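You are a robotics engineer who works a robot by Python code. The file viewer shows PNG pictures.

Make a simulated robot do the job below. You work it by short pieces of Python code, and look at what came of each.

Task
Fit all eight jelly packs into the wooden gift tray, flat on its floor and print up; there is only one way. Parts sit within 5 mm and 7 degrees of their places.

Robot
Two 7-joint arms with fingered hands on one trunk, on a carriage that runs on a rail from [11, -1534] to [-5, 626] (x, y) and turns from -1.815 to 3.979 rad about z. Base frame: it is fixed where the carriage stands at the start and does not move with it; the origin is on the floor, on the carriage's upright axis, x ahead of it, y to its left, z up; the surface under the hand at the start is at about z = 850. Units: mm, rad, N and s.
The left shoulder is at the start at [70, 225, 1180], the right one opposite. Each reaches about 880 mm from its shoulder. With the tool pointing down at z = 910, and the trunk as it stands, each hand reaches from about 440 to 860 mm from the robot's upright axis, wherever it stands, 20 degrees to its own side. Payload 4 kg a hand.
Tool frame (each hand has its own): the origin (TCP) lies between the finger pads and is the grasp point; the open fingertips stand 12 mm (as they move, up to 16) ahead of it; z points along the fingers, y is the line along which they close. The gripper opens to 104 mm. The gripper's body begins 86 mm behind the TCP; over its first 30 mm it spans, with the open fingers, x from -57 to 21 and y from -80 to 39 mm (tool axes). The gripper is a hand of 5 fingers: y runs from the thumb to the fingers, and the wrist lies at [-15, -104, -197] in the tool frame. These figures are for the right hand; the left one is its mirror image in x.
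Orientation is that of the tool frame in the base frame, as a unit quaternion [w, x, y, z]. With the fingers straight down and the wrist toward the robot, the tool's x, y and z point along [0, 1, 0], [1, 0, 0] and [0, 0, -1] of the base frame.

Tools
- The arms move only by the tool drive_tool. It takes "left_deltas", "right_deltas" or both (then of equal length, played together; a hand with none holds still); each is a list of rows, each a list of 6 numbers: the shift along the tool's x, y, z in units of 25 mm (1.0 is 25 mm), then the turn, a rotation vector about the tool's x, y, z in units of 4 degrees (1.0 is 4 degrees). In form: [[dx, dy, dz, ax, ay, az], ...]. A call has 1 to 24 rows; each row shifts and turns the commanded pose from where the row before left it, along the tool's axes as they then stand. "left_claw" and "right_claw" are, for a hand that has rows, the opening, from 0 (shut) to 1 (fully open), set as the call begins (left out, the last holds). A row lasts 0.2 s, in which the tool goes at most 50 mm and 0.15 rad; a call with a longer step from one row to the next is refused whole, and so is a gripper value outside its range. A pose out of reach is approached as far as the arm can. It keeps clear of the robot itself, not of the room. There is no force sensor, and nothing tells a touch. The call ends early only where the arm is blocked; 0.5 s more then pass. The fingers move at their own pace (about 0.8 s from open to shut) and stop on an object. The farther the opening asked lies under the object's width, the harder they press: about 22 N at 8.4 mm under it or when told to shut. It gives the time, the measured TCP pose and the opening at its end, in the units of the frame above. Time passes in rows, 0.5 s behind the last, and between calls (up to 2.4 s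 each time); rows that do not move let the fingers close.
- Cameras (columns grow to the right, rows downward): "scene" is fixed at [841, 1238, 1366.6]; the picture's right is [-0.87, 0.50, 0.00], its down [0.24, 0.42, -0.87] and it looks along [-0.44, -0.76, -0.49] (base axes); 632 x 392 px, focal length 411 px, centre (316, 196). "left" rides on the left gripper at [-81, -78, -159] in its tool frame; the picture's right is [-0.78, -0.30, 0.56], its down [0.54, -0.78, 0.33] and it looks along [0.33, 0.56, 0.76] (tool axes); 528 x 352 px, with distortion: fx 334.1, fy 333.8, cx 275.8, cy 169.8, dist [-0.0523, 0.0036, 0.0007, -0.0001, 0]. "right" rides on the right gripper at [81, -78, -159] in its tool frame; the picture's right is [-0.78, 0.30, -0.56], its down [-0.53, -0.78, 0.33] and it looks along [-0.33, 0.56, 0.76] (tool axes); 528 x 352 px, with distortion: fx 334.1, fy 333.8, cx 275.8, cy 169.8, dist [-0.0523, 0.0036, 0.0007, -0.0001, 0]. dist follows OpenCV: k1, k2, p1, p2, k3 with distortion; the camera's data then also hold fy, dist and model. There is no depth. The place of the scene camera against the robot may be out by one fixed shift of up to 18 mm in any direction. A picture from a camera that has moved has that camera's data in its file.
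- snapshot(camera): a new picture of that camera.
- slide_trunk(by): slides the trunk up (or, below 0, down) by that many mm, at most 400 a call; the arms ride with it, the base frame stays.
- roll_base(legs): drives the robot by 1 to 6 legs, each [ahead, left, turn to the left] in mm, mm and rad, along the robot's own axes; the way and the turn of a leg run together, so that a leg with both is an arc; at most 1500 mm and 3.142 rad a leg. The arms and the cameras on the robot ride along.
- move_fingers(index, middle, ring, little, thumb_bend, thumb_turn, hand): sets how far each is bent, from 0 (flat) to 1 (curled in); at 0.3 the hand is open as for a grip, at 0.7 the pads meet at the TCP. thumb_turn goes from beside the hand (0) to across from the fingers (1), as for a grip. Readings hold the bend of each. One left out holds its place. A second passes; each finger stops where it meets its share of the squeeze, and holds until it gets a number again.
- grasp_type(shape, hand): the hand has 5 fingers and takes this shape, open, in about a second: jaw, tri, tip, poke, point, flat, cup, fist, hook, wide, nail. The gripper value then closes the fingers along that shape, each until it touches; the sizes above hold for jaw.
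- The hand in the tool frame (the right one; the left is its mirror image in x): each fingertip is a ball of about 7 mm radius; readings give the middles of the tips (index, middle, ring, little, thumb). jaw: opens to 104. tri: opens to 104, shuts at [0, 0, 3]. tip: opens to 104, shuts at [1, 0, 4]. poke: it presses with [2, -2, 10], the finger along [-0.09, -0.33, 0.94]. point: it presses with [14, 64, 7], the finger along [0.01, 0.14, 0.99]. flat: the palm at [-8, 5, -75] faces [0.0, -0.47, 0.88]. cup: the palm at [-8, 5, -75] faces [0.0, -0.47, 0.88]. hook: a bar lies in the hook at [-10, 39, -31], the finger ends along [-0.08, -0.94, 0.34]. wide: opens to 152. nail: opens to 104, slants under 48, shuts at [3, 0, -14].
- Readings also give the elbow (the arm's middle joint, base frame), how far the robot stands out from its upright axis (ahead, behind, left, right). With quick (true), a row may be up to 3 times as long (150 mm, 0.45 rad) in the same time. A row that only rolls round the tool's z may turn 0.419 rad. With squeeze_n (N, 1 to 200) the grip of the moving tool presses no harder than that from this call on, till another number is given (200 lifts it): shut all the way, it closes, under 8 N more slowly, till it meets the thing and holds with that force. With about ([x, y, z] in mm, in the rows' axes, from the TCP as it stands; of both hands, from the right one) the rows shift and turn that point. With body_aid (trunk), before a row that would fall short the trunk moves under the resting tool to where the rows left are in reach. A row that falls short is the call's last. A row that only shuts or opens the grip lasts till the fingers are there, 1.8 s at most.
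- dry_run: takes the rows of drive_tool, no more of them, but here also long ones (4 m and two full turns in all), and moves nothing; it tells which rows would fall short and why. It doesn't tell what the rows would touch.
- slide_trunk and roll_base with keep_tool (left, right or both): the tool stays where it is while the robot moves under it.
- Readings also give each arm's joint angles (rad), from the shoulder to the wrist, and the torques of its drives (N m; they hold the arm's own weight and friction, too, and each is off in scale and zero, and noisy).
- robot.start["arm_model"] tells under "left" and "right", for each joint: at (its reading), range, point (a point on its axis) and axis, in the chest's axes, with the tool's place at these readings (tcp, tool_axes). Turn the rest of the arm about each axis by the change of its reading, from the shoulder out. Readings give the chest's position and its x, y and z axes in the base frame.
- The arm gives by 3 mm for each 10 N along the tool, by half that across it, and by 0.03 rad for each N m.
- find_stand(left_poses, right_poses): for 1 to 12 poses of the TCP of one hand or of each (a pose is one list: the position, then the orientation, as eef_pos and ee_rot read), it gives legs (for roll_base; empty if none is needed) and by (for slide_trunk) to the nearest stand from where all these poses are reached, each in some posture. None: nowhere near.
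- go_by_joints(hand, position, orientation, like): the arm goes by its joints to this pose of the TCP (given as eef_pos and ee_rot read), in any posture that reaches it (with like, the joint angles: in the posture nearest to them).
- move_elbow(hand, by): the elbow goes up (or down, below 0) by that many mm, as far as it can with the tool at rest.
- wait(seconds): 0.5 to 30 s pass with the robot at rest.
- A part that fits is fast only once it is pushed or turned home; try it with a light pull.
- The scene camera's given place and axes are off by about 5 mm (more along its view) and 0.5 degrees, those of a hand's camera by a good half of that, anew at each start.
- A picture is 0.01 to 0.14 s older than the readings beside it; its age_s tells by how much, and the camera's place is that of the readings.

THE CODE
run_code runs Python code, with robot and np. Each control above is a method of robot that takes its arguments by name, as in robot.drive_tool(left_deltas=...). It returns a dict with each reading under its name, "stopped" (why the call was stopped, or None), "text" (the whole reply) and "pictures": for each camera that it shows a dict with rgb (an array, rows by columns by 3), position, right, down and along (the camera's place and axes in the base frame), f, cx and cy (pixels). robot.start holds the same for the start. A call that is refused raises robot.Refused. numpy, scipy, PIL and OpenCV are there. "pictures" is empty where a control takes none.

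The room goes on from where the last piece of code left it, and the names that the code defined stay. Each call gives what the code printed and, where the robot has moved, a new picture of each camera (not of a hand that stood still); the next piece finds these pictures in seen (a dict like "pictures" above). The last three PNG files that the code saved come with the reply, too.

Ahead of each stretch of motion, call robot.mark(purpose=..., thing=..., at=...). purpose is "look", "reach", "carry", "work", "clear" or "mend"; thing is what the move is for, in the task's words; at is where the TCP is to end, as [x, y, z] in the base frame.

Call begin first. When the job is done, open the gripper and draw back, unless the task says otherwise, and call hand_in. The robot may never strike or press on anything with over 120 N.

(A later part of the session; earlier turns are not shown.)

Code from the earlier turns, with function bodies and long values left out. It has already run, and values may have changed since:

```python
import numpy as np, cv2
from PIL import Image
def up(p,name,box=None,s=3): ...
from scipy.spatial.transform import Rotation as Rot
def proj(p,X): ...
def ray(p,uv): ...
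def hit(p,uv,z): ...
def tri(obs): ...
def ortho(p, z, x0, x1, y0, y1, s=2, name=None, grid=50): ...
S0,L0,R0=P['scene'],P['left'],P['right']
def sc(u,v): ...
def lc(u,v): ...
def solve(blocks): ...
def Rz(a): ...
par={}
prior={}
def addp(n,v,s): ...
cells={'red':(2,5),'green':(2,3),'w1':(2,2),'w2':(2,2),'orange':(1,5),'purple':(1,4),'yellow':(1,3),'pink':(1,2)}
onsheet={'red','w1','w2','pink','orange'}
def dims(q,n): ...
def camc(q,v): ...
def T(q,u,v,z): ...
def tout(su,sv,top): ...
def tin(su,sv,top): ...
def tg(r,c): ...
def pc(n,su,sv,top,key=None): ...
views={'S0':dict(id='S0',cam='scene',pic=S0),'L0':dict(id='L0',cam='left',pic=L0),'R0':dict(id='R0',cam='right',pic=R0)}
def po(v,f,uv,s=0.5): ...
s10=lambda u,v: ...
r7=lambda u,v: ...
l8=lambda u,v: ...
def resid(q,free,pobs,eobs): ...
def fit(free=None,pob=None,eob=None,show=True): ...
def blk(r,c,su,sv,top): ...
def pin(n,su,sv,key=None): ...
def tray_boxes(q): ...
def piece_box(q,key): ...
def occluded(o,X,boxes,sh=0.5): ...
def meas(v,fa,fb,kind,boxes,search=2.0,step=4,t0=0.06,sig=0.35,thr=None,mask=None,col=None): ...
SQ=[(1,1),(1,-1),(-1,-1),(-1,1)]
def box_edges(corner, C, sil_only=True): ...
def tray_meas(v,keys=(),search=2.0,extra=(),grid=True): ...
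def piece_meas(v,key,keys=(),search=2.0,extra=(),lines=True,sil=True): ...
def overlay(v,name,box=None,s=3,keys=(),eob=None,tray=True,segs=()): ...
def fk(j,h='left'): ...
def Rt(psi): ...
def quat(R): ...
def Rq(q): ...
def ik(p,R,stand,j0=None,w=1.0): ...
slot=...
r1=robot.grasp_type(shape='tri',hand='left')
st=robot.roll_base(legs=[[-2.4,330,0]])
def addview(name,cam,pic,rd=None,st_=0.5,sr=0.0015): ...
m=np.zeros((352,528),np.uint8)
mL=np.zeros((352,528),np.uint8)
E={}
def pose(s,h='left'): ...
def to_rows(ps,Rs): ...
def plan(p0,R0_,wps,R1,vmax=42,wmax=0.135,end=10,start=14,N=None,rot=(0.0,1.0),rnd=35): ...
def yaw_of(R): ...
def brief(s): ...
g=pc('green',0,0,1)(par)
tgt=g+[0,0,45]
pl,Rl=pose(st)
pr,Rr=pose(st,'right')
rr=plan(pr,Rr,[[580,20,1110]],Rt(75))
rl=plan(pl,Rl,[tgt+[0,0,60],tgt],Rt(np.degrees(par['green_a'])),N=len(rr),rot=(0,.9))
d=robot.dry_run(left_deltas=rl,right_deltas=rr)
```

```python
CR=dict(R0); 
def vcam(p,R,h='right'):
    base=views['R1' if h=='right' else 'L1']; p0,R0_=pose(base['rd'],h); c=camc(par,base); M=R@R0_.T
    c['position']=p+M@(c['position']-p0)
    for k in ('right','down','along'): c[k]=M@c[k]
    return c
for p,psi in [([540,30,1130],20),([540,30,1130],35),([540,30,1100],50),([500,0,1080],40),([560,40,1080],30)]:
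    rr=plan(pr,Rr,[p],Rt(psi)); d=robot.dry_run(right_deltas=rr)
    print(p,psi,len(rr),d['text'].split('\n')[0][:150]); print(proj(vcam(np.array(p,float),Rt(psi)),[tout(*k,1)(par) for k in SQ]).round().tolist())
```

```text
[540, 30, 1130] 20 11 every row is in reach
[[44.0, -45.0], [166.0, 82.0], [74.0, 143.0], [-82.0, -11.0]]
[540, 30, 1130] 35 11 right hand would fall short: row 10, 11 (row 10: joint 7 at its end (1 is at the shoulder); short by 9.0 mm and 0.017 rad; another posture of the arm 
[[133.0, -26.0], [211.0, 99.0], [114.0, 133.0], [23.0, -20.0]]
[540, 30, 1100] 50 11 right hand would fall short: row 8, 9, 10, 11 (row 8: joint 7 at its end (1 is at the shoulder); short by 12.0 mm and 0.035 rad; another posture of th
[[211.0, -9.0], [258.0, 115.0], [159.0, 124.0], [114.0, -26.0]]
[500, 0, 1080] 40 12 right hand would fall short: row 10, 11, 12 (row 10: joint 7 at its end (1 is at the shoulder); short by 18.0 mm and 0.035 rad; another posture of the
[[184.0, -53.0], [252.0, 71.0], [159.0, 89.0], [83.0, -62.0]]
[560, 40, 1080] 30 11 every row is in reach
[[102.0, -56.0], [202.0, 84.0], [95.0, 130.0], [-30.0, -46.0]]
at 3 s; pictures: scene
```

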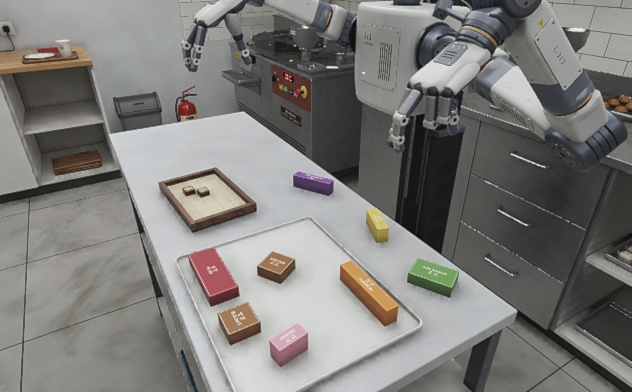

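```python
def Rx(a): return Rot.from_rotvec([np.radians(a),0,0]).as_matrix()
def Ry(a): return Rot.from_rotvec([0,np.radians(a),0]).as_matrix()
for p,psi,a in [([560,60,1100],20,25),([560,60,1100],10,35),([560,60,1100],25,20),([580,60,1070],20,30)]:
    R_=Rx(a)@Rt(psi); rr=plan(pr,Rr,[p],R_); d=robot.dry_run(right_deltas=rr)
    print(p,psi,a,len(rr),d['text'].split('\n')[0][:150]); print(proj(vcam(np.array(p,float),R_),[tout(*k,1)(par) for k in SQ]).round().tolist())
```

```text
[560, 60, 1100] 20 25 11 every row is in reach
[[96.0, 95.0], [215.0, 167.0], [137.0, 244.0], [3.0, 148.0]]
[560, 60, 1100] 10 35 11 every row is in reach
[[92.0, 138.0], [220.0, 179.0], [162.0, 271.0], [17.0, 210.0]]
[560, 60, 1100] 25 20 11 every row is in reach
[[105.0, 72.0], [215.0, 159.0], [130.0, 227.0], [5.0, 114.0]]
[580, 60, 1070] 20 30 11 every row is in reach
[[94.0, 108.0], [216.0, 174.0], [133.0, 258.0], [-3.0, 165.0]]
at 3 s; pictures: scene
```

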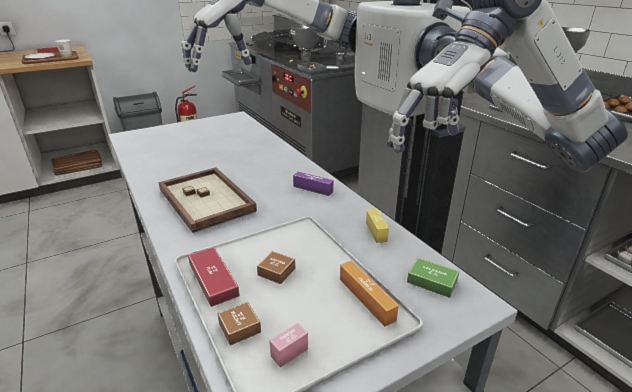

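```python
R_=Rx(30)@Rt(20); rr=plan(pr,Rr,[[580,30,1100]],R_)
rl=plan(pl,Rl,[tgt+[0,0,60],tgt],Rt(np.degrees(par['green_a'])),N=len(rr),rot=(0,.9))
robot.mark(purpose='reach',thing='green tea jelly pack',at=[367,842,877])
st=robot.drive_tool(left_deltas=rl,right_deltas=rr,left_claw=0.70)
brief(st); print(tgt,np.degrees(par['green_a']),st['right_eef_pos'],st['right_joint angles'])
```

```text
t 5.9 stop None pos [367.3 842.6 918. ] yaw 28.92 tilt [-0.06 -0.1 ] gap 72.0 
 tips [[-7.9, 44.0, 3.9], [8.6, 42.9, 3.8], [24.9, -7.3, -55.1], [36.9, -8.5, -62.5], [-0.2, -43.8, 3.0]] 
 j [-0.361, 0.738, 0.742, 2.224, 0.702, -1.576, 0.429] elbow [-4.0, 792.5, 945.6] tq [2.3, 11.16, 4.09, 4.81, -0.28, 0.93, 0.13] chest [-1.6, 328.9, 1180.6]
[367.21947408 841.72081382 918.78851429] 28.87606211743207 [579.7, 33.1, 1100.1] [1.497, 1.251, -1.279, 1.66, -1.18, 0.929, -3.004]
at 6 s; pictures: scene, right, left
```

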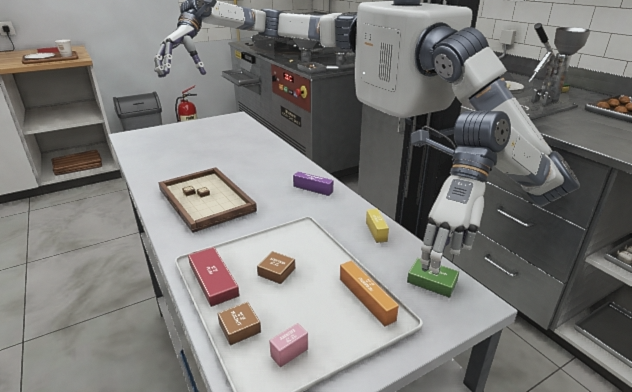

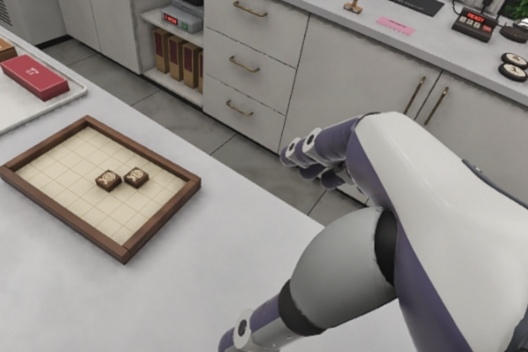

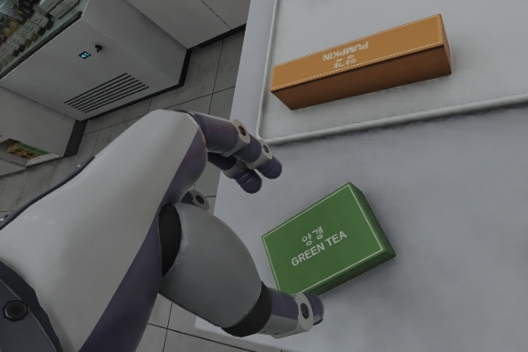

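```python
def handmask(v,grow=4):
    V=views[v]; m=np.zeros((352,528),np.uint8)
    cv2.fillPoly(m,[np.array([(0,215),(110,135),(160,105),(225,117),(222,170),(205,195),(240,230),(262,270),(262,352),(0,352)])],1)
    C=camc(par,V); p,R=pose(V['rd']); tips=np.array(V['rd']['left_fingertips'])
    for k,base in [(0,(215,130)),(1,(215,160)),(4,(240,305))]:
        X=p+R@tips[k]; uv=proj(C,X)[0]; rad=7.5*334/np.linalg.norm(X-C['position'])+grow
        mid=proj(C,p+R@(tips[k]+[0,np.sign(tips[k][1])*8,-20]))[0]
        for a,b,w in [(uv,mid,rad),(mid,np.array(base),rad+5)]: cv2.line(m,tuple(a.astype(int)),tuple(b.astype(int)),1,int(2*w))
    V['mask']=m>0
def tipsegs(v):
    p,R=pose(views[v]['rd']); C=camc(par,views[v]); out=[]
    for k in (0,1,4):
        X=p+R@np.array(views[v]['rd']['left_fingertips'][k]); d=X-C['position']; d/=np.linalg.norm(d); a=np.cross(d,[0,0,1.]);a/=np.linalg.norm(a);b=np.cross(d,a)
        th=np.linspace(0,2*np.pi,17); c=[X+7*(np.cos(t)*a+np.sin(t)*b) for t in th]; out+=[(c[i],c[i+1],(255,255,0)) for i in range(16)]
    return out
addview('L2','left',seen['left'],st); addview('R2','right',seen['right'],st); handmask('L2')
nov=lambda n:n[0] not in 'LR'
for it,se in enumerate([5,3,2]):
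    E['R2']=tray_meas('R2',search=se,grid=it>0)+piece_meas('R2','red',cells,search=se,lines=False)
    E['L2']=sum([piece_meas('L2',n,cells,search=se,lines=it>0) for n in ('green','orange')],[])
    eobs=sum(E.values(),[]); fit(show=(lambda n:nov(n) or n[1]=='2') if it==2 else False)
overlay('L2','a.png',(200,0,480,352),4,keys=cells,segs=tipsegs('L2'))
```

```text
rms 0.54 3459
scene_t0 -6.72±2.09; scene_r0 -0.24±0.07°; scene_t1 3.40±1.70; scene_r1 0.02±0.11°; scene_t2 -7.85±2.28; scene_r2 -0.24±0.07°; left_t0 1.33±1.30; left_r0 0.02±0.10°; left_t1 -0.55±1.35; left_r1 0.15±0.10°; left_t2 -0.25±1.25; left_r2 0.14±0.10°; right_t0 -2.76±1.71; right_r0 0.16±0.10°; right_t1 -2.84±1.67; right_r1 -0.16±0.10°; right_t2 1.47±1.27; right_r2 0.47±0.12°; tx 644.30±1.43; ty 337.57±1.16; tyaw 4.72±0.12°; zt 851.20±1.34; hf 9.96±0.26; hw 22.82±0.31; pitch 27.03±0.05; ci 0.24±0.08; wt 11.42±0.11; bs 24.96±0.18; bh 13.59±0.26; gap 1.88±0.10; h1 35.21±0.20; h2 22.70±0.17; zb 2.74±0.27; red_x 721.35±1.45; red_y 636.55±1.15; red_a 0.38±0.19°; w1_x 720.08±1.51; w1_y 771.53±1.24; w1_a 0.16±0.40°; w2_x 609.11±1.35; w2_y 676.00±1.10; w2_a 31.77±0.41°; pink_x 672.15±1.52; pink_y 855.28±1.27; pink_a 99.71±0.42°; orange_x 503.71±1.36; orange_y 819.79±1.17; orange_a 0.33±0.16°; green_x 368.52±1.35; green_y 841.24±1.21; green_a 28.88±0.18°; yellow_x 359.64±1.27; yellow_y 658.85±1.09; yellow_a -19.47±0.41°; purple_x 384.27±1.28; purple_y 419.10±1.14; purple_a 31.22±0.19°; ins 1.68±0.05; bev 0.00±1.00; L2_t0 0.16±0.45; L2_r0 0.06±0.08°; L2_t1 0.30±0.49; L2_r1 0.01±0.07°; L2_t2 0.35±0.50; L2_r2 0.03±0.07°; R2_t0 -0.21±0.50; R2_r0 -0.02±0.07°; R2_t1 -0.08±0.47; R2_r1 -0.02±0.07°; R2_t2 -0.02±0.48; R2_r2 -0.02±0.07°
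at 6 s; pictures: a.png
```

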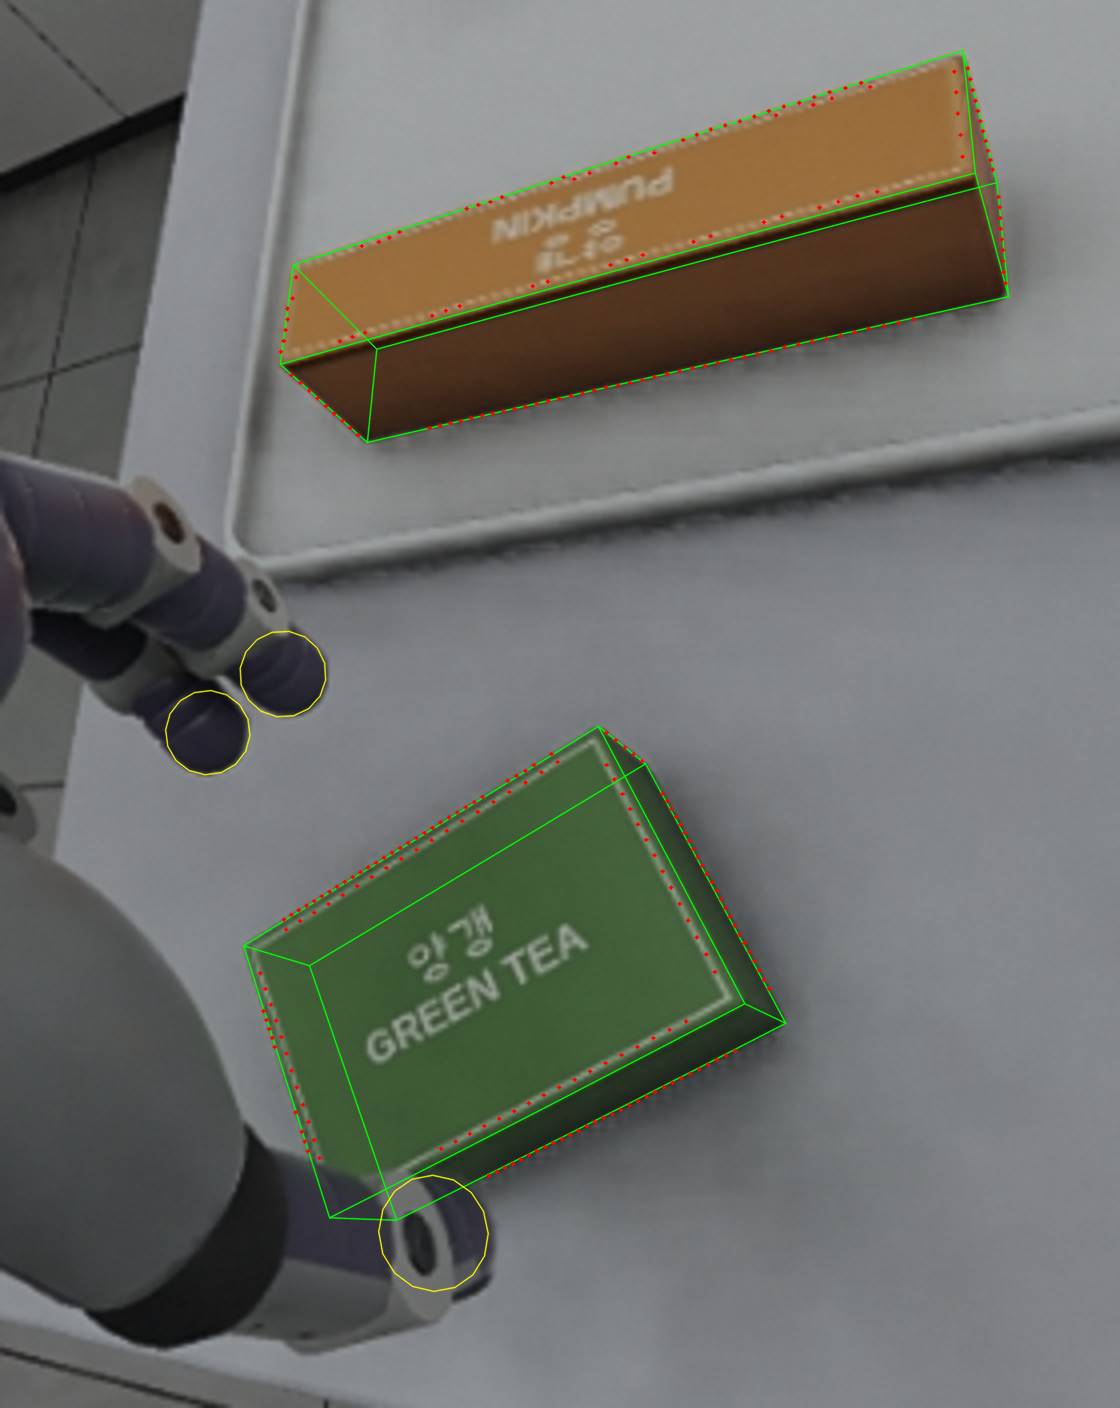

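```python
def go(wps,R1,claw=None,sq=None,quiet=False,**k):
    global st
    p,R=pose(st); rows=plan(p,R,wps,R1,**k); assert len(rows)<=24,len(rows)
    a={}
    if claw is not None: a['left_claw']=claw
    if sq is not None: a['squeeze_n']=sq
    st=robot.drive_tool(left_deltas=rows,**a)
    if not quiet: print(len(rows),'rows; aim',np.round(wps[-1],1),'%.2f'%yaw_of(R1)); brief(st)
    return st
def grip(c,sq=None):
    global st
    a={} if sq is None else {'squeeze_n':sq}
    st=robot.drive_tool(left_deltas=[[0]*6],left_claw=c,**a); brief(st); return st
g=pc('green',0,0,1)(par)
go([g+[0,0,-1]],Rt(np.degrees(par['green_a'])),vmax=20,end=6,start=10)
grip(0,12);
```

```text
4 rows; aim [368.5 841.2 872.9] 28.88
t 7.2 stop None pos [368.1 840.5 872.1] yaw 28.92 tilt [-0.02 -0.26] gap 72.4 
 tips [[-7.9, 44.0, 3.9], [8.6, 42.9, 3.8], [24.9, -7.3, -55.1], [36.9, -8.5, -62.5], [-0.2, -43.8, 3.0]] 
 j [-0.407, 0.668, 0.674, 2.183, 0.62, -1.45, 0.407] elbow [-22.0, 774.9, 938.7] tq [1.61, 10.38, 4.27, 5.49, -0.27, 0.97, 0.09] chest [-3.3, 328.5, 1180.3]
t 10.4 stop None pos [368.  840.5 872.1] yaw 28.92 tilt [-0.02 -0.26] gap 0.0 
 tips [[-8.9, 3.2, 3.9], [7.5, 2.6, 3.7], [24.6, -7.0, -55.9], [36.9, -8.5, -62.5], [-0.6, -5.7, 3.4]] 
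 j [-0.407, 0.667, 0.674, 2.183, 0.62, -1.45, 0.407] elbow [-18.1, 772.7, 936.9] tq [2.24, 10.79, 4.14, 5.33, -0.19, 0.89, 0.08] chest [-3.4, 328.4, 1180.3]
at 10 s; pictures: scene, left
```

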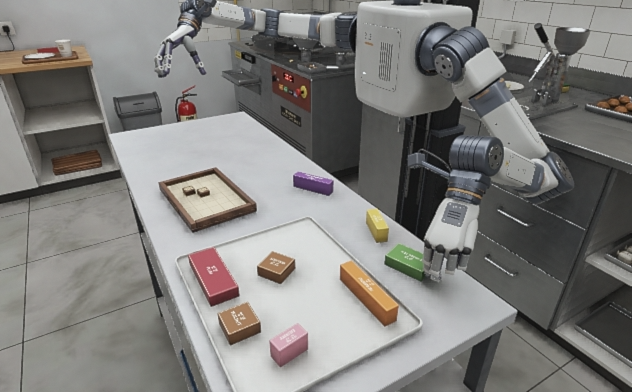

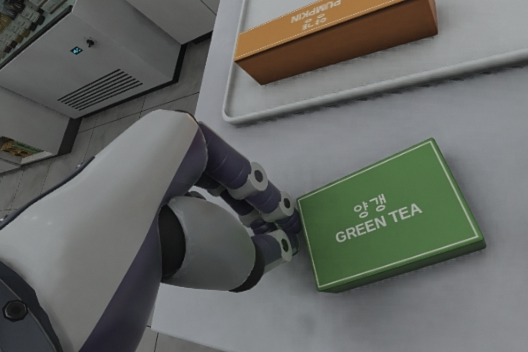

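```python
HIST=[st]
addview('L3','left',seen['left'],st); addview('S3','scene',seen['scene']); handmask('L3')
def rekey(n):
    # freeze the old observations of a pack that has moved: they keep an own copy of its pose
    pass
C=camc(par,views['L3']); X=hit(C,[(298,198),(433,137),(485,243),(318,292)],par['zt']+par['h2']); print(X.round(1),X.mean(0))
e=X[0]+X[3]-X[1]-X[2]; a=np.arctan2(-e[0],e[1]); print(np.degrees(a))
# new key for the moved pack
cells['green2']=cells['green']
for k,v in zip('xya',[*X.mean(0)[:2],a]): addp('green2_'+k,v,30 if k!='a' else .3)
for it,se in enumerate([4,2,2]):
    E['L3']=piece_meas('L3','green2',['orange'],search=se,lines=it>0)+piece_meas('L3','orange',search=se,lines=it>0)
    eobs=sum(E.values(),[]); fit(free=[n for n in par if n.startswith(('green2','L3'))],pob=[],eob=E['L3'],show=it==2)
overlay('L3','a.png',(180,0,528,352),3,keys=['green2','orange'],segs=tipsegs('L3'))
overlay('S3','b.png',(330,190,500,340),6,keys=['green2','green','yellow','orange'])
p,R=pose(st); print(R.T@(pc('green',0,0,1,'green2')(par)-p))
```

```text
[[387.6 830.3 873.9]
 [414.3 757.6 873.9]
 [364.  739.6 873.9]
 [338.2 813.5 873.9]] [376.00003863 785.28352385 873.90413745]
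19.705391495090435
rms 0.92 329
L3_t0 0.12±0.33; L3_r0 0.00±0.06°; L3_t1 -0.46±0.30; L3_r1 0.08±0.08°; L3_t2 -1.58±0.20; L3_r2 -0.00±0.07°; green2_x 376.49±0.17; green2_y 784.85±0.20; green2_a 20.09±0.12°
[-52.82598458 -19.48608154  -1.55838217]
at 10 s; pictures: a.png, b.png
```

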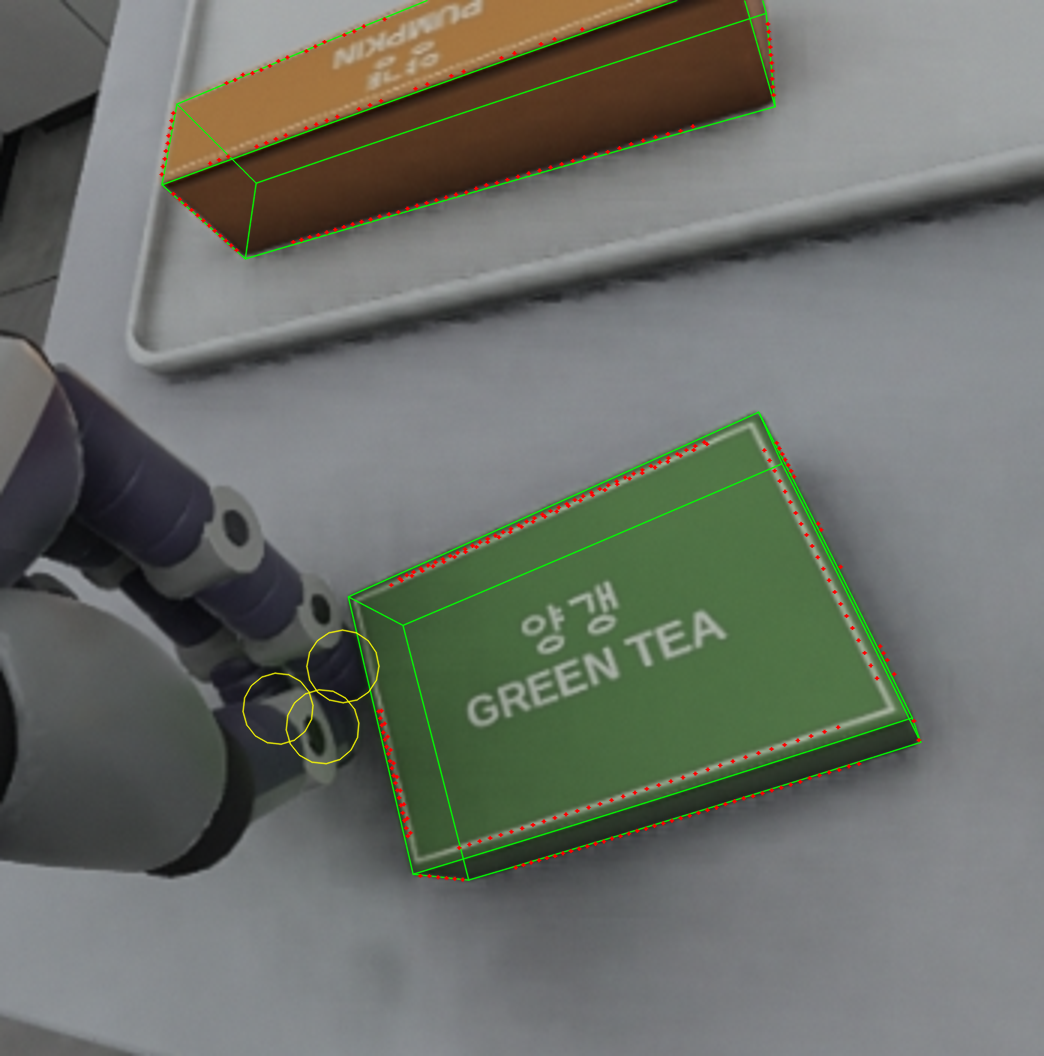

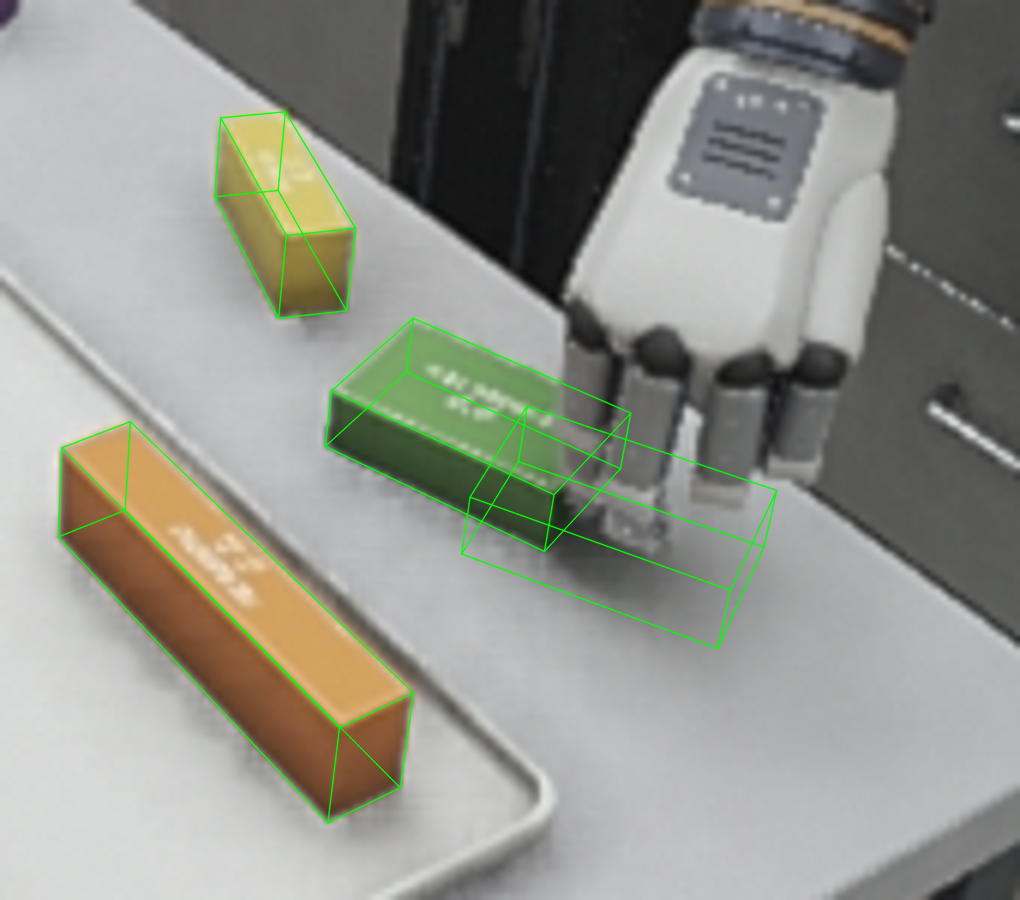

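```python
eobs=sum(E.values(),[]); fit(show=lambda n:n.startswith(('left','green','z','h','pitch','gap','L3','L2','t')))
_go,_grip=go,grip
def go(*a,**k): s=_go(*a,**k); HIST.append(s); return s
def grip(*a,**k): s=_grip(*a,**k); HIST.append(s); return s
g=pc('green',0,0,1,'green2')(par); p,R=pose(st)
robot.mark(purpose='mend',thing='green tea jelly pack',at=list(g))
go([p+R@[5,0,0]+[0,0,12],p+[0,0,32]],R,vmax=25,end=14)
go([g+[0,0,30],g+[0,0,-1]],Rt(np.degrees(par['green2_a'])),claw=0.70,vmax=22,end=6,start=10,rot=(0,.6),rnd=15);
```

```text
rms 0.58 3788
left_t0 1.24±1.21; left_r0 0.02±0.09°; left_t1 0.10±1.28; left_r1 0.14±0.09°; left_t2 -1.01±1.24; left_r2 0.11±0.10°; tx 643.89±1.34; ty 337.41±1.12; tyaw 4.73±0.12°; zt 850.74±1.31; hf 10.11±0.26; hw 23.01±0.31; pitch 27.08±0.05; gap 1.90±0.09; h1 34.85±0.17; h2 22.65±0.16; zb 3.16±0.26; green_x 367.72±1.26; green_y 841.76±1.18; green_a 28.91±0.17°; L2_t0 0.12±0.39; L2_r0 0.06±0.08°; L2_t1 0.55±0.48; L2_r1 -0.03±0.07°; L2_t2 1.11±0.55; L2_r2 0.04±0.06°; L3_t0 0.02±0.40; L3_r0 -0.01±0.07°; L3_t1 -0.32±0.44; L3_r1 0.06±0.08°; L3_t2 -0.70±0.57; L3_r2 -0.02±0.08°; green2_x 375.83±1.23; green2_y 785.28±1.14; green2_a 20.15±0.17°
2 rows; aim [368.  840.5 904.1] 28.92
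t 11.4 stop None pos [367.  839.6 903.9] yaw 28.92 tilt [-0.02 -0.26] gap 0.0 
 tips [[-9.0, 2.0, 3.4], [8.9, 1.3, 3.2], [24.8, -6.0, -64.0], [36.8, -5.8, -69.5], [0.4, -4.4, 2.5]] 
 j [-0.384, 0.714, 0.721, 2.218, 0.674, -1.534, 0.426] elbow [-11.1, 785.9, 943.1] tq [3.01, 11.62, 4.47, 4.82, -0.11, 0.79, 0.14] chest [-3.4, 328.4, 1180.3]
6 rows; aim [375.8 785.3 872.4] 20.15
t 13.0 stop None pos [377.2 787.8 871.5] yaw 20.20 tilt [0.2  0.28] gap 71.6 
 tips [[-9.4, 42.4, 4.4], [6.9, 43.1, 3.8], [24.8, -7.6, -55.7], [36.5, -7.7, -62.2], [-0.9, -43.8, 2.9]] 
 j [-0.401, 0.67, 0.576, 2.271, 0.625, -1.442, 0.389] elbow [-15.1, 771.9, 935.8] tq [2.12, 9.6, 4.28, 5.16, -0.23, 0.99, 0.05] chest [-3.5, 328.4, 1180.3]
at 13 s; pictures: scene, left
```

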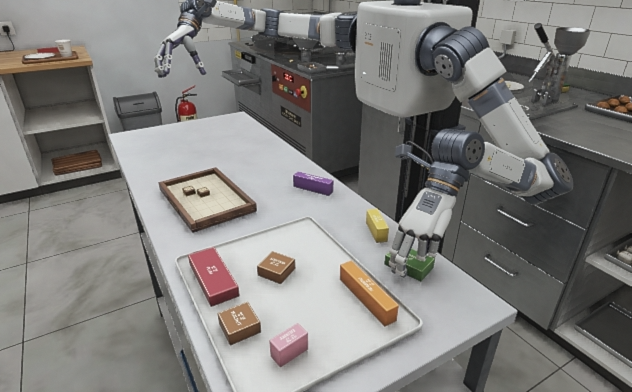

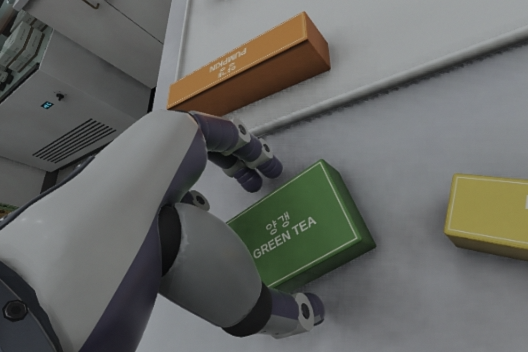

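```python
addview('L4','left',seen['left'],st); handmask('L4')
for it,se in enumerate([4,2,2]):
    E['L4']=sum([piece_meas('L4',n,['orange','green2','yellow'],search=se,lines=it>0) for n in ('green2','orange','yellow')],[])
    fit(free=[n for n in par if n.startswith(('L4',))],pob=[],eob=E['L4'],show=it==2)
p,R=pose(st); print(R.T@(pc('green',0,0,1,'green2')(par)-p))
grip(46/104,14);
```

```text
rms 0.8 366
L4_t0 1.35±0.21; L4_r0 0.11±0.05°; L4_t1 0.83±0.17; L4_r1 -0.03±0.05°; L4_t2 1.24±0.14; L4_r2 0.00±0.04°
[-1.88778685 -2.15109884 -1.90273424]
t 14.4 stop None pos [377.3 788.  871.7] yaw 20.20 tilt [0.2  0.28] gap 47.3 
 tips [[-7.4, 30.1, 3.6], [9.2, 29.4, 4.6], [25.7, -7.0, -60.4], [35.6, -7.6, -67.3], [-0.9, -32.3, 3.6]] 
 j [-0.401, 0.67, 0.578, 2.271, 0.625, -1.44, 0.387] elbow [-20.4, 771.1, 936.6] tq [2.51, 9.48, 4.06, 5.21, -0.19, 0.87, 0.08] chest [-3.3, 328.5, 1180.3]
at 14 s; pictures: scene, left
```

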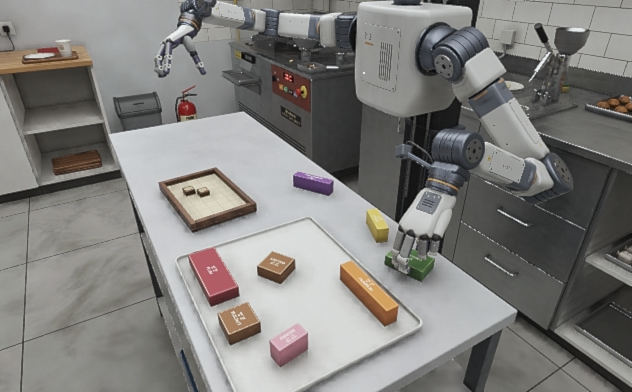

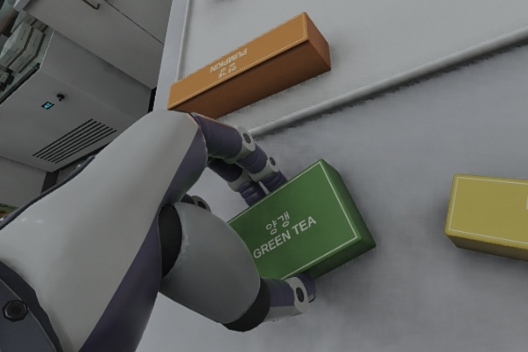

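```python
import re
def slotpos(n): return tg(*slot[n][:2])(par)
def Rslot(n): return Rt(np.degrees(par['tyaw'])+slot[n][2])
p,R=pose(st)
off=R.T@(pc('green',0,0,0,'green2')(par)-p); print('bottom centre in tool',off)
R1=Rslot('green'); h=slotpos('green')+[0,0,13+10]-R1@np.array([off[0],-1.3,off[2]])
wps=[p+[0,0,80],[h[0],h[1],p[2]+80],h]
rows=plan(p,R,wps,R1,rot=(.12,.85),vmax=45); print(len(rows),h)
d=robot.dry_run(left_deltas=rows); print(d['text'])
print([(h+R1@np.array(t)).round(1).tolist() for t in st['left_fingertips']])
```

```text
bottom centre in tool [-2.11939087 -2.42647523 20.94408611]
16 [679.89840796 410.44912328 904.78950733]
every row is in reach
left fingertips at the last pose, as now bent (base frame): [[710.0, 404.0, 901.0], [709.0, 421.0, 901.0], [671.0, 434.0, 966.0], [670.0, 445.0, 972.0], [647.0, 407.0, 902.0]]
[[710.5, 405.6, 901.2], [708.4, 422.0, 900.2], [670.8, 435.5, 965.2], [669.4, 445.3, 972.1], [647.8, 406.9, 901.2]]
at 14 s; pictures: scene
```

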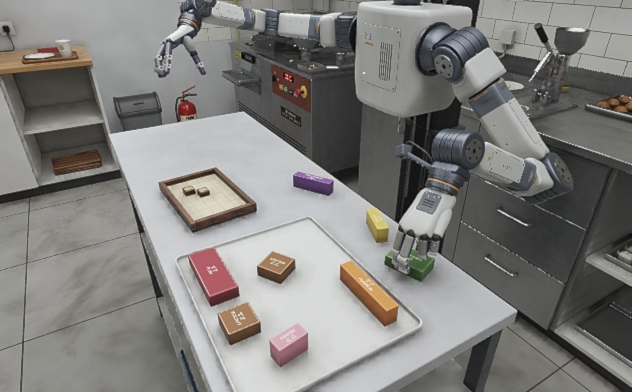

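```python
robot.mark(purpose='carry',thing='green tea jelly pack',at=[680,410,884])
go(wps,R1,rot=(.12,.85),vmax=45);
```

```text
16 rows; aim [679.9 410.4 904.8] 4.73
t 18.0 stop None pos [681.3 409.3 904.7] yaw 4.62 tilt [0.08 0.08] gap 47.7 
 tips [[-8.5, 29.9, 3.7], [7.8, 30.2, 4.0], [25.0, -6.0, -62.7], [35.5, -7.7, -67.8], [0.0, -34.6, 3.2]] 
 j [0.908, 0.182, -0.712, 1.393, 0.269, -1.515, 0.712] elbow [343.0, 602.2, 984.9] tq [18.97, 0.29, 3.86, 6.65, -0.53, 0.91, 0.14] chest [-1.8, 329.2, 1180.0]
at 18 s; pictures: scene, left
```

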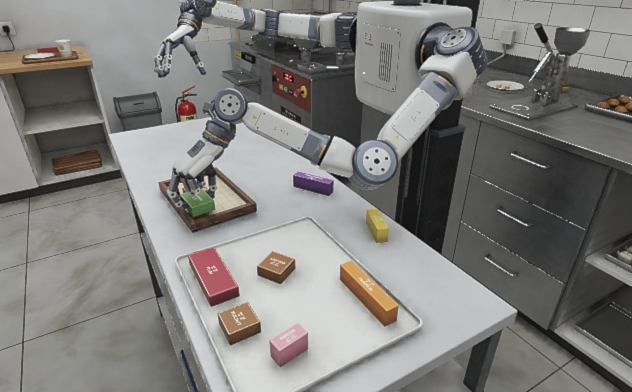

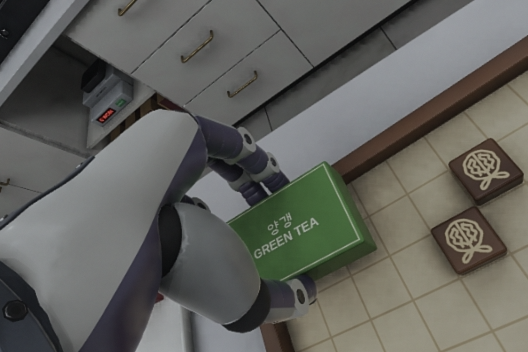

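```python
KEYN={}
def kn(key): return KEYN.get(key,key.rstrip('P'))
def pR(q,key):
    R=Rz(q[key+'_a'])
    if key+'_z' in q: R=R@Rot.from_rotvec([q[key+'_r0'],q[key+'_r1'],0]).as_matrix()
    return R
def pc(n,su,sv,top,key=None):
    key=key or n
    def f(q):
        d=dims(q,n); z=q[key+'_z'] if key+'_z' in q else q['zt']+(q['zb'] if key in onsheet else q['hf'] if key.endswith('P') else 0)
        return np.array([q[key+'_x'],q[key+'_y'],z])+pR(q,key)@(d*np.array([su/2,sv/2,top]))
    return f
def pin(n,su,sv,key=None):
    f0=pc(n,0,0,1,key); key=key or n
    def f(q):
        d=dims(q,n); return f0(q)+pR(q,key)@np.array([su*(d[0]/2-q['ins']),sv*(d[1]/2-q['ins']),0])
    return f
def piece_box(q,key): n=kn(key); return (pc(n,0,0,.5,key)(q),pR(q,key),dims(q,n)/2)
def piece_meas(v,key,keys=(),search=2.0,extra=(),lines=True,sil=True,kind='step'):
    n=kn(key);C=camc(par,views[v]); B=tray_boxes(par)+[piece_box(par,k) for k in set(keys)|{key}]+list(extra); out=[]
    if sil:
        for fa,fb,k in box_edges(lambda su,sv,t:pc(n,su,sv,t,key),C):
            near=np.linalg.norm(fa(par)-C['position'])<420
            out.append(meas(v,fa,fb,'chroma' if (k=='top' and near and kind=='chroma') else 'step',B,min(search,1.2) if (k=='top' and lines) else search,t0=0.12,step=3,sig=0.8 if (k=='top' and lines) else 0.4))
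    if lines:
        for i in range(4): out.append(meas(v,pin(n,*SQ[i],key),pin(n,*SQ[(i+1)%4],key),'bright',B,search,t0=0.06,step=5,sig=0.25))
    return [e for e in out if e]
def overlay(v,name,box=None,s=3,keys=(),eob=None,tray=True,segs=()):
    V=views[v];C=camc(par,V); rgb=V['pic']['rgb']; box=box or (0,0,rgb.shape[1],rgb.shape[0])
    im=np.array(Image.fromarray(rgb).crop(box).resize(((box[2]-box[0])*s,(box[3]-box[1])*s),Image.BICUBIC))
    def ln(a,b,col):
        X=np.linspace(a,b,24); d=X-C['position']; X=X[((d@C['along'])/np.linalg.norm(d,axis=1))>0.58]
        if len(X)>1: cv2.polylines(im,[(((proj(C,X)-box[:2])*s-.5)*16).astype(np.int32)],False,col,1,cv2.LINE_AA,4)
    def bx(c,col):
        for i in range(4):
            a,b=SQ[i],SQ[(i+1)%4]
            ln(c(*a,1)(par),c(*b,1)(par),col);ln(c(*a,0)(par),c(*b,0)(par),col);ln(c(*a,0)(par),c(*a,1)(par),col)
    if tray:
        bx(tout,(0,255,255));bx(tin,(0,255,255))
        for r,c in [(2,4),(1,5)]: bx(lambda su,sv,t:blk(r,c,su,sv,t),(0,255,255))
    for k in keys: bx(lambda su,sv,t:pc(kn(k),su,sv,t,k),(0,255,0))
    for a,b,col in segs: ln(a,b,col)
    for e in (sum(E.values(),[]) if eob is None else eob):
        if e[0]==v:
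            for u in e[4]: cv2.circle(im,tuple((((u-box[:2])*s-.5)*16).astype(int)),24,(255,0,0),-1,cv2.LINE_AA,4)
    Image.fromarray(im).save(name)
def addheld(key,n,c,a):
    KEYN[key]=n
    for k,v,s in [('x',c[0],6),('y',c[1],6),('z',c[2],4),('a',a,.1),('r0',0,.05),('r1',0,.05)]: addp(f'{key}_{k}',v,s)
def inTray(key):
    n=kn(key); Rt_=Rz(par['tyaw']); d=Rt_.T@(pc(n,0,0,0,key)(par)-slotpos(n)); M=Rt_.T@pR(par,key)@Rz(-np.radians(slot[n][2]))
    if M[0,0]<-.5: M=M@Rz(np.pi)
    return d,np.degrees(Rot.from_matrix(M).as_rotvec())
for v in views:
    if v[0] in 'LR' and v[1]!='0':
        for i in range(3): prior[f'{v}_t{i}']=(0,0.8)
addview('L5','left',seen['left'],st,0.8); handmask('L5')
rs=robot.snapshot(camera='right'); addview('R5','right',rs['pictures']['right'],rs,0.8); addview('S5','scene',seen['scene'])
p,R=pose(st); addheld('gH5','green',p+R@np.array([off[0],-2.3,off[2]]),np.radians(yaw_of(R)))
for it,se in enumerate([5,3,2,2]):
    E['L5']=tray_meas('L5',['gH5'],search=se)+piece_meas('L5','gH5',search=se,lines=it>0)
    fit(free=[n for n in par if n.startswith(('L5','gH5'))],pob=[],eob=E['L5'],show=it==3)
print(inTray('gH5'))
overlay('L5','a.png',(200,40,528,352),4,keys=['gH5'],segs=tipsegs('L5'))
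overlay('R5','b.png',(0,60,240,300),5,keys=['gH5'])
```

```text
rms 0.55 491
L5_t0 1.02±0.24; L5_r0 -0.02±0.06°; L5_t1 -0.02±0.25; L5_r1 0.01±0.07°; L5_t2 1.46±0.13; L5_r2 0.18±0.04°; gH5_x 679.08±0.23; gH5_y 407.13±0.14; gH5_z 882.18±0.40; gH5_a 4.22±0.15°; gH5_r0 1.82±0.22°; gH5_r1 1.73±0.26°
(array([ 0.20842542, -1.11752983, 21.33216754]), array([ 1.82538726,  1.72072213, -0.51316646]))
at 18 s; pictures: a.png, b.png
```

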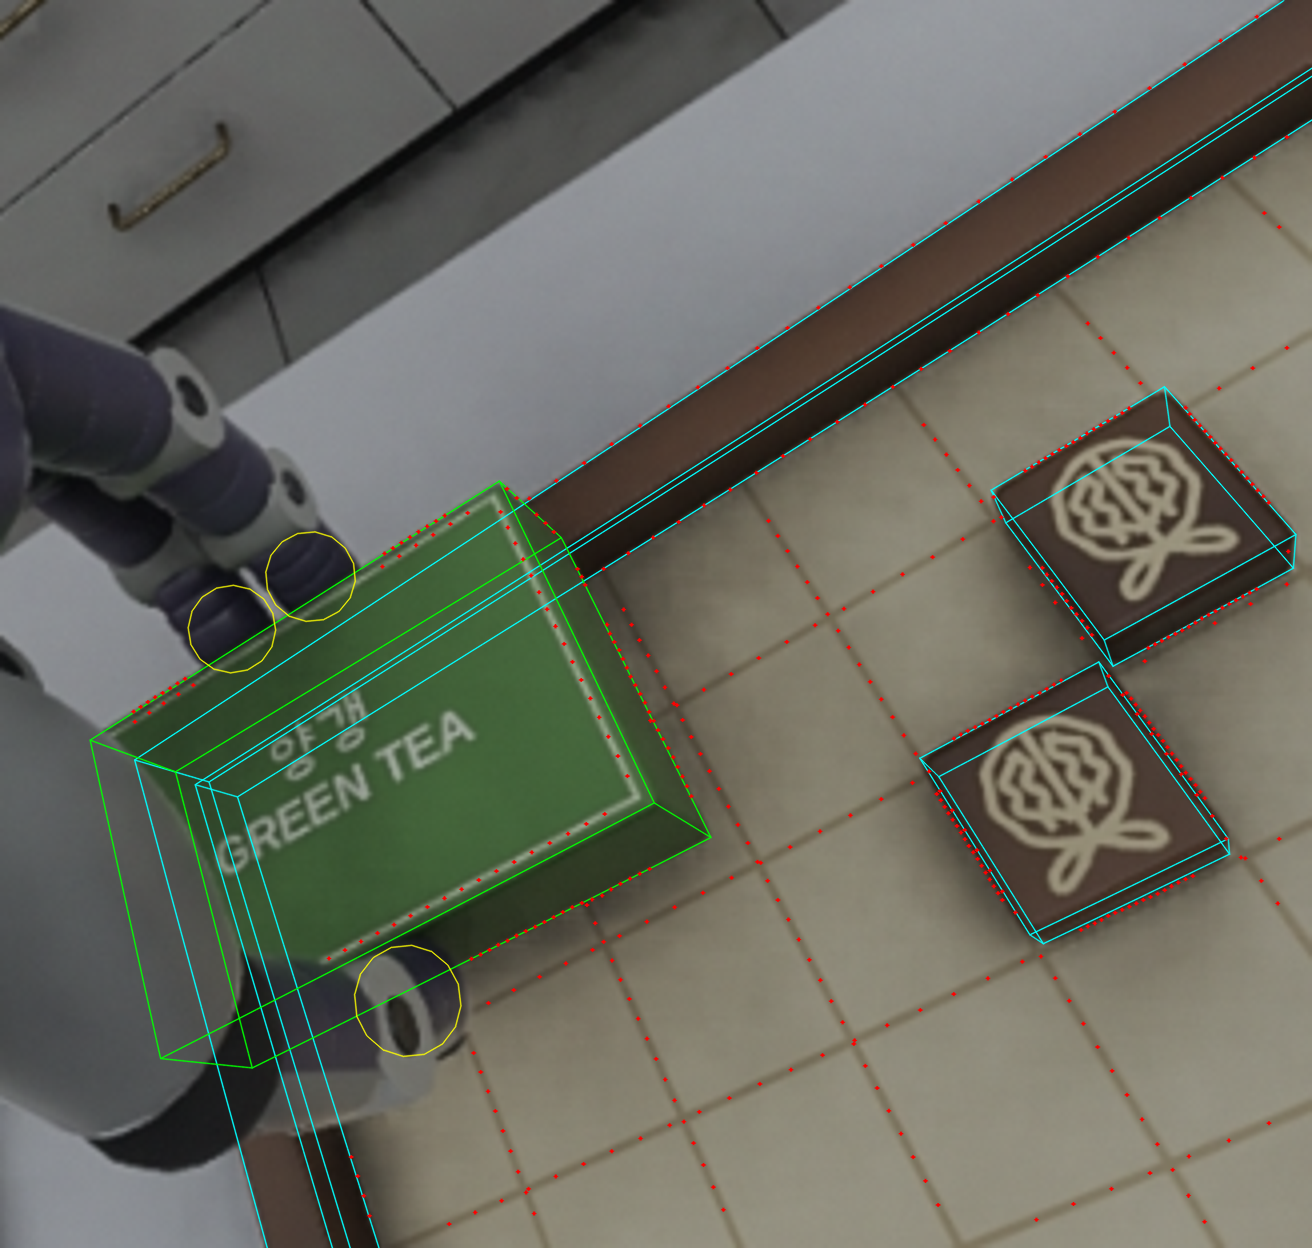

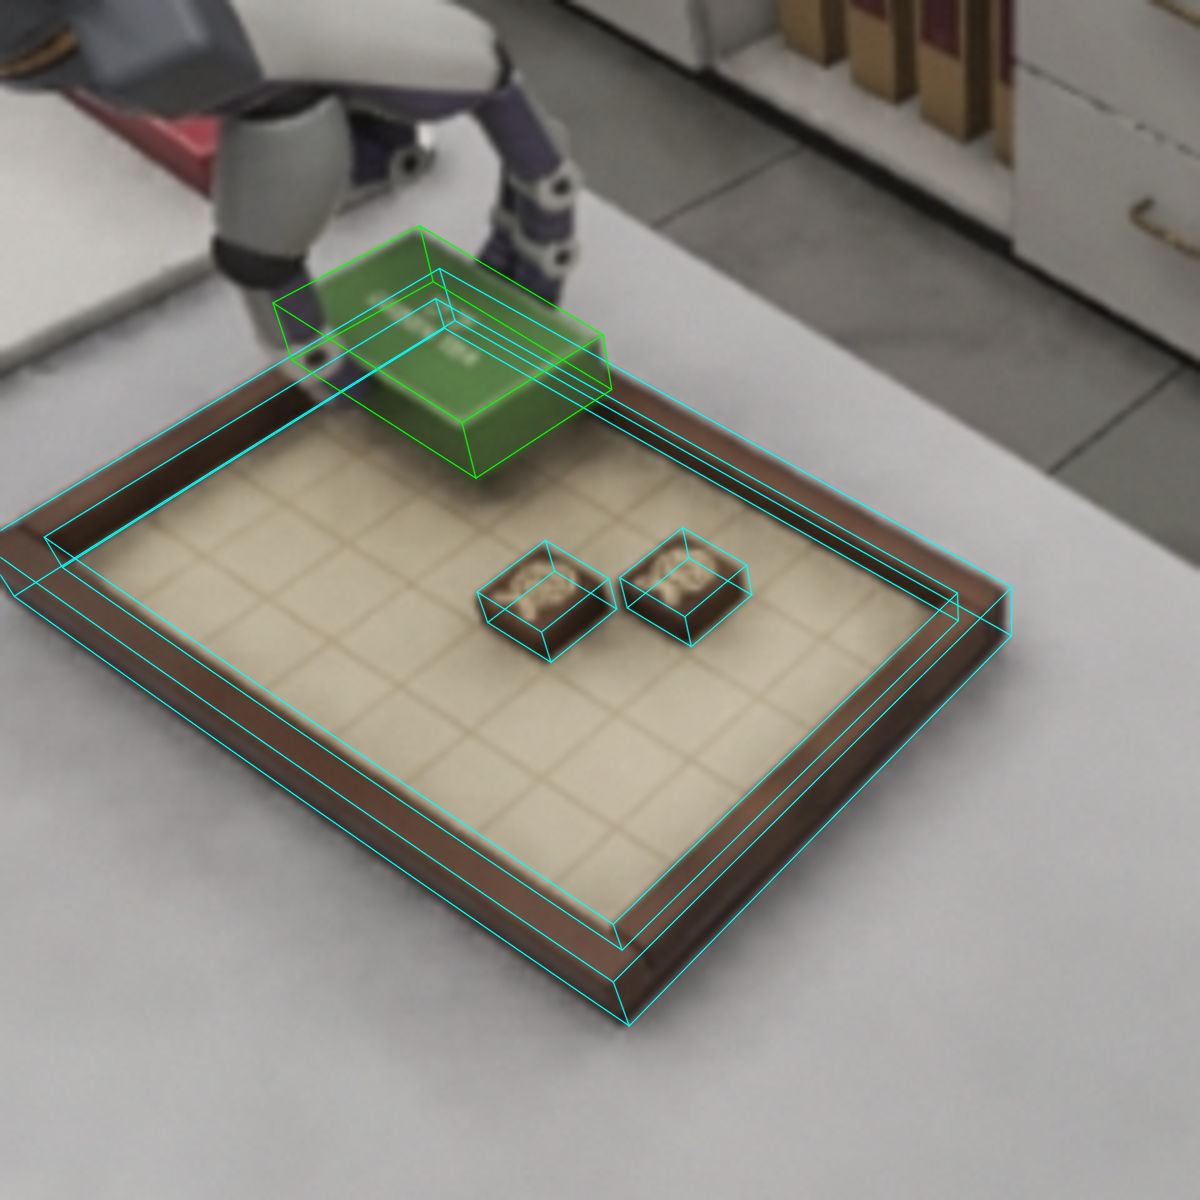

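```python
def armmask(v,rd):
    V=views[v];C=camc(par,V);p,R=pose(rd);tips=np.array(rd['left_fingertips']);m=np.zeros(V['pic']['rgb'].shape[:2],np.uint8)
    caps=[]
    for k in (0,1): caps+=[(tips[k],tips[k]*[1,.6,1]+[0,26,-28],9),(tips[k]*[1,.6,1]+[0,26,-28],np.array([tips[k][0],38,-75]),12)]
    caps+=[(tips[4],tips[4]*[1,.6,1]+[0,-22,-30],11),(tips[4]*[1,.6,1]+[0,-22,-30],np.array([0,-35,-100]),22),(np.array([15,15,-85]),np.array([15,-104,-197]),50),(np.array([-81,-78,-165]),np.array([15,-90,-180]),28)]
    caps=[(p+R@a,p+R@b,r) for a,b,r in caps]+[(p+R@np.array([15,-104,-197]),np.array(rd['left_elbow']),55)]
    for a,b,r in caps:
        for X in np.linspace(a,b,12):
            d=X-C['position']
            if d@C['along']/np.linalg.norm(d)>0.55: cv2.circle(m,tuple(proj(C,X)[0].astype(int)),int(r*C['f']/(d@C['along'])+1.5),1,-1)
    V['mask']=m>0
armmask('R5',st); armmask('S5',st)
for it in range(2):
    E['L5']=tray_meas('L5',['gH5'])+piece_meas('L5','gH5')
    E['R5']=tray_meas('R5',['gH5'])+piece_meas('R5','gH5',lines=False)
    eobs=sum(E.values(),[]); fit(show=(lambda n:n.startswith(('left','gH','z','h','pitch','gap','L','R5','t','ci','wt','b','ins'))) if it else False)
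print(inTray('gH5'))
```

```text
rms 0.56 5127
left_t0 1.76±1.27; left_r0 0.08±0.08°; left_t1 0.11±1.32; left_r1 0.10±0.07°; left_t2 -0.78±1.18; left_r2 0.16±0.08°; tx 643.61±1.32; ty 337.51±1.12; tyaw 4.70±0.10°; zt 851.38±1.31; hf 10.16±0.23; hw 23.15±0.28; pitch 27.03±0.05; ci 0.26±0.06; wt 11.37±0.10; bs 25.32±0.10; bh 13.25±0.19; gap 1.79±0.07; h1 34.80±0.14; h2 22.68±0.13; zb 3.34±0.23; ins 1.68±0.03; bev -0.00±1.00; L0_t0 -0.63±0.78; L0_r0 -0.04±0.08°; L0_t1 -0.74±0.83; L0_r1 0.02±0.08°; L0_t2 -0.38±0.80; L0_r2 0.01±0.07°; L1_t0 -0.31±0.64; L1_r0 -0.07±0.07°; L1_t1 -0.41±0.61; L1_r1 0.01±0.07°; L1_t2 -0.73±0.61; L1_r2 -0.03±0.06°; L2_t0 -0.19±0.51; L2_r0 0.09±0.08°; L2_t1 0.43±0.56; L2_r1 -0.03±0.07°; L2_t2 0.42±0.52; L2_r2 0.01±0.06°; L3_t0 -0.24±0.50; L3_r0 -0.04±0.07°; L3_t1 -0.72±0.54; L3_r1 0.03±0.07°; L3_t2 -1.54±0.54; L3_r2 -0.03±0.06°; L4_t0 1.00±0.48; L4_r0 0.11±0.08°; L4_t1 0.57±0.48; L4_r1 -0.04±0.07°; L4_t2 0.49±0.50; L4_r2 -0.03±0.06°; L5_t0 0.39±0.64; L5_r0 -0.02±0.07°; L5_t1 0.31±0.64; L5_r1 0.02±0.07°; L5_t2 0.87±0.61; L5_r2 0.14±0.07°; R5_t0 0.34±0.64; R5_r0 0.03±0.07°; R5_t1 -0.66±0.70; R5_r1 0.04±0.07°; R5_t2 0.05±0.62; R5_r2 -0.01±0.06°; gH5_x 679.23±1.35; gH5_y 407.36±1.15; gH5_z 881.78±1.34; gH5_a 4.09±0.17°; gH5_r0 1.72±0.21°; gH5_r1 1.41±0.26°
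(array([ 0.69193799, -0.87787725, 20.24654075]), array([ 1.73070768,  1.40557505, -0.61053748]))
at 18 s; pictures: none, as the robot has not moved
```

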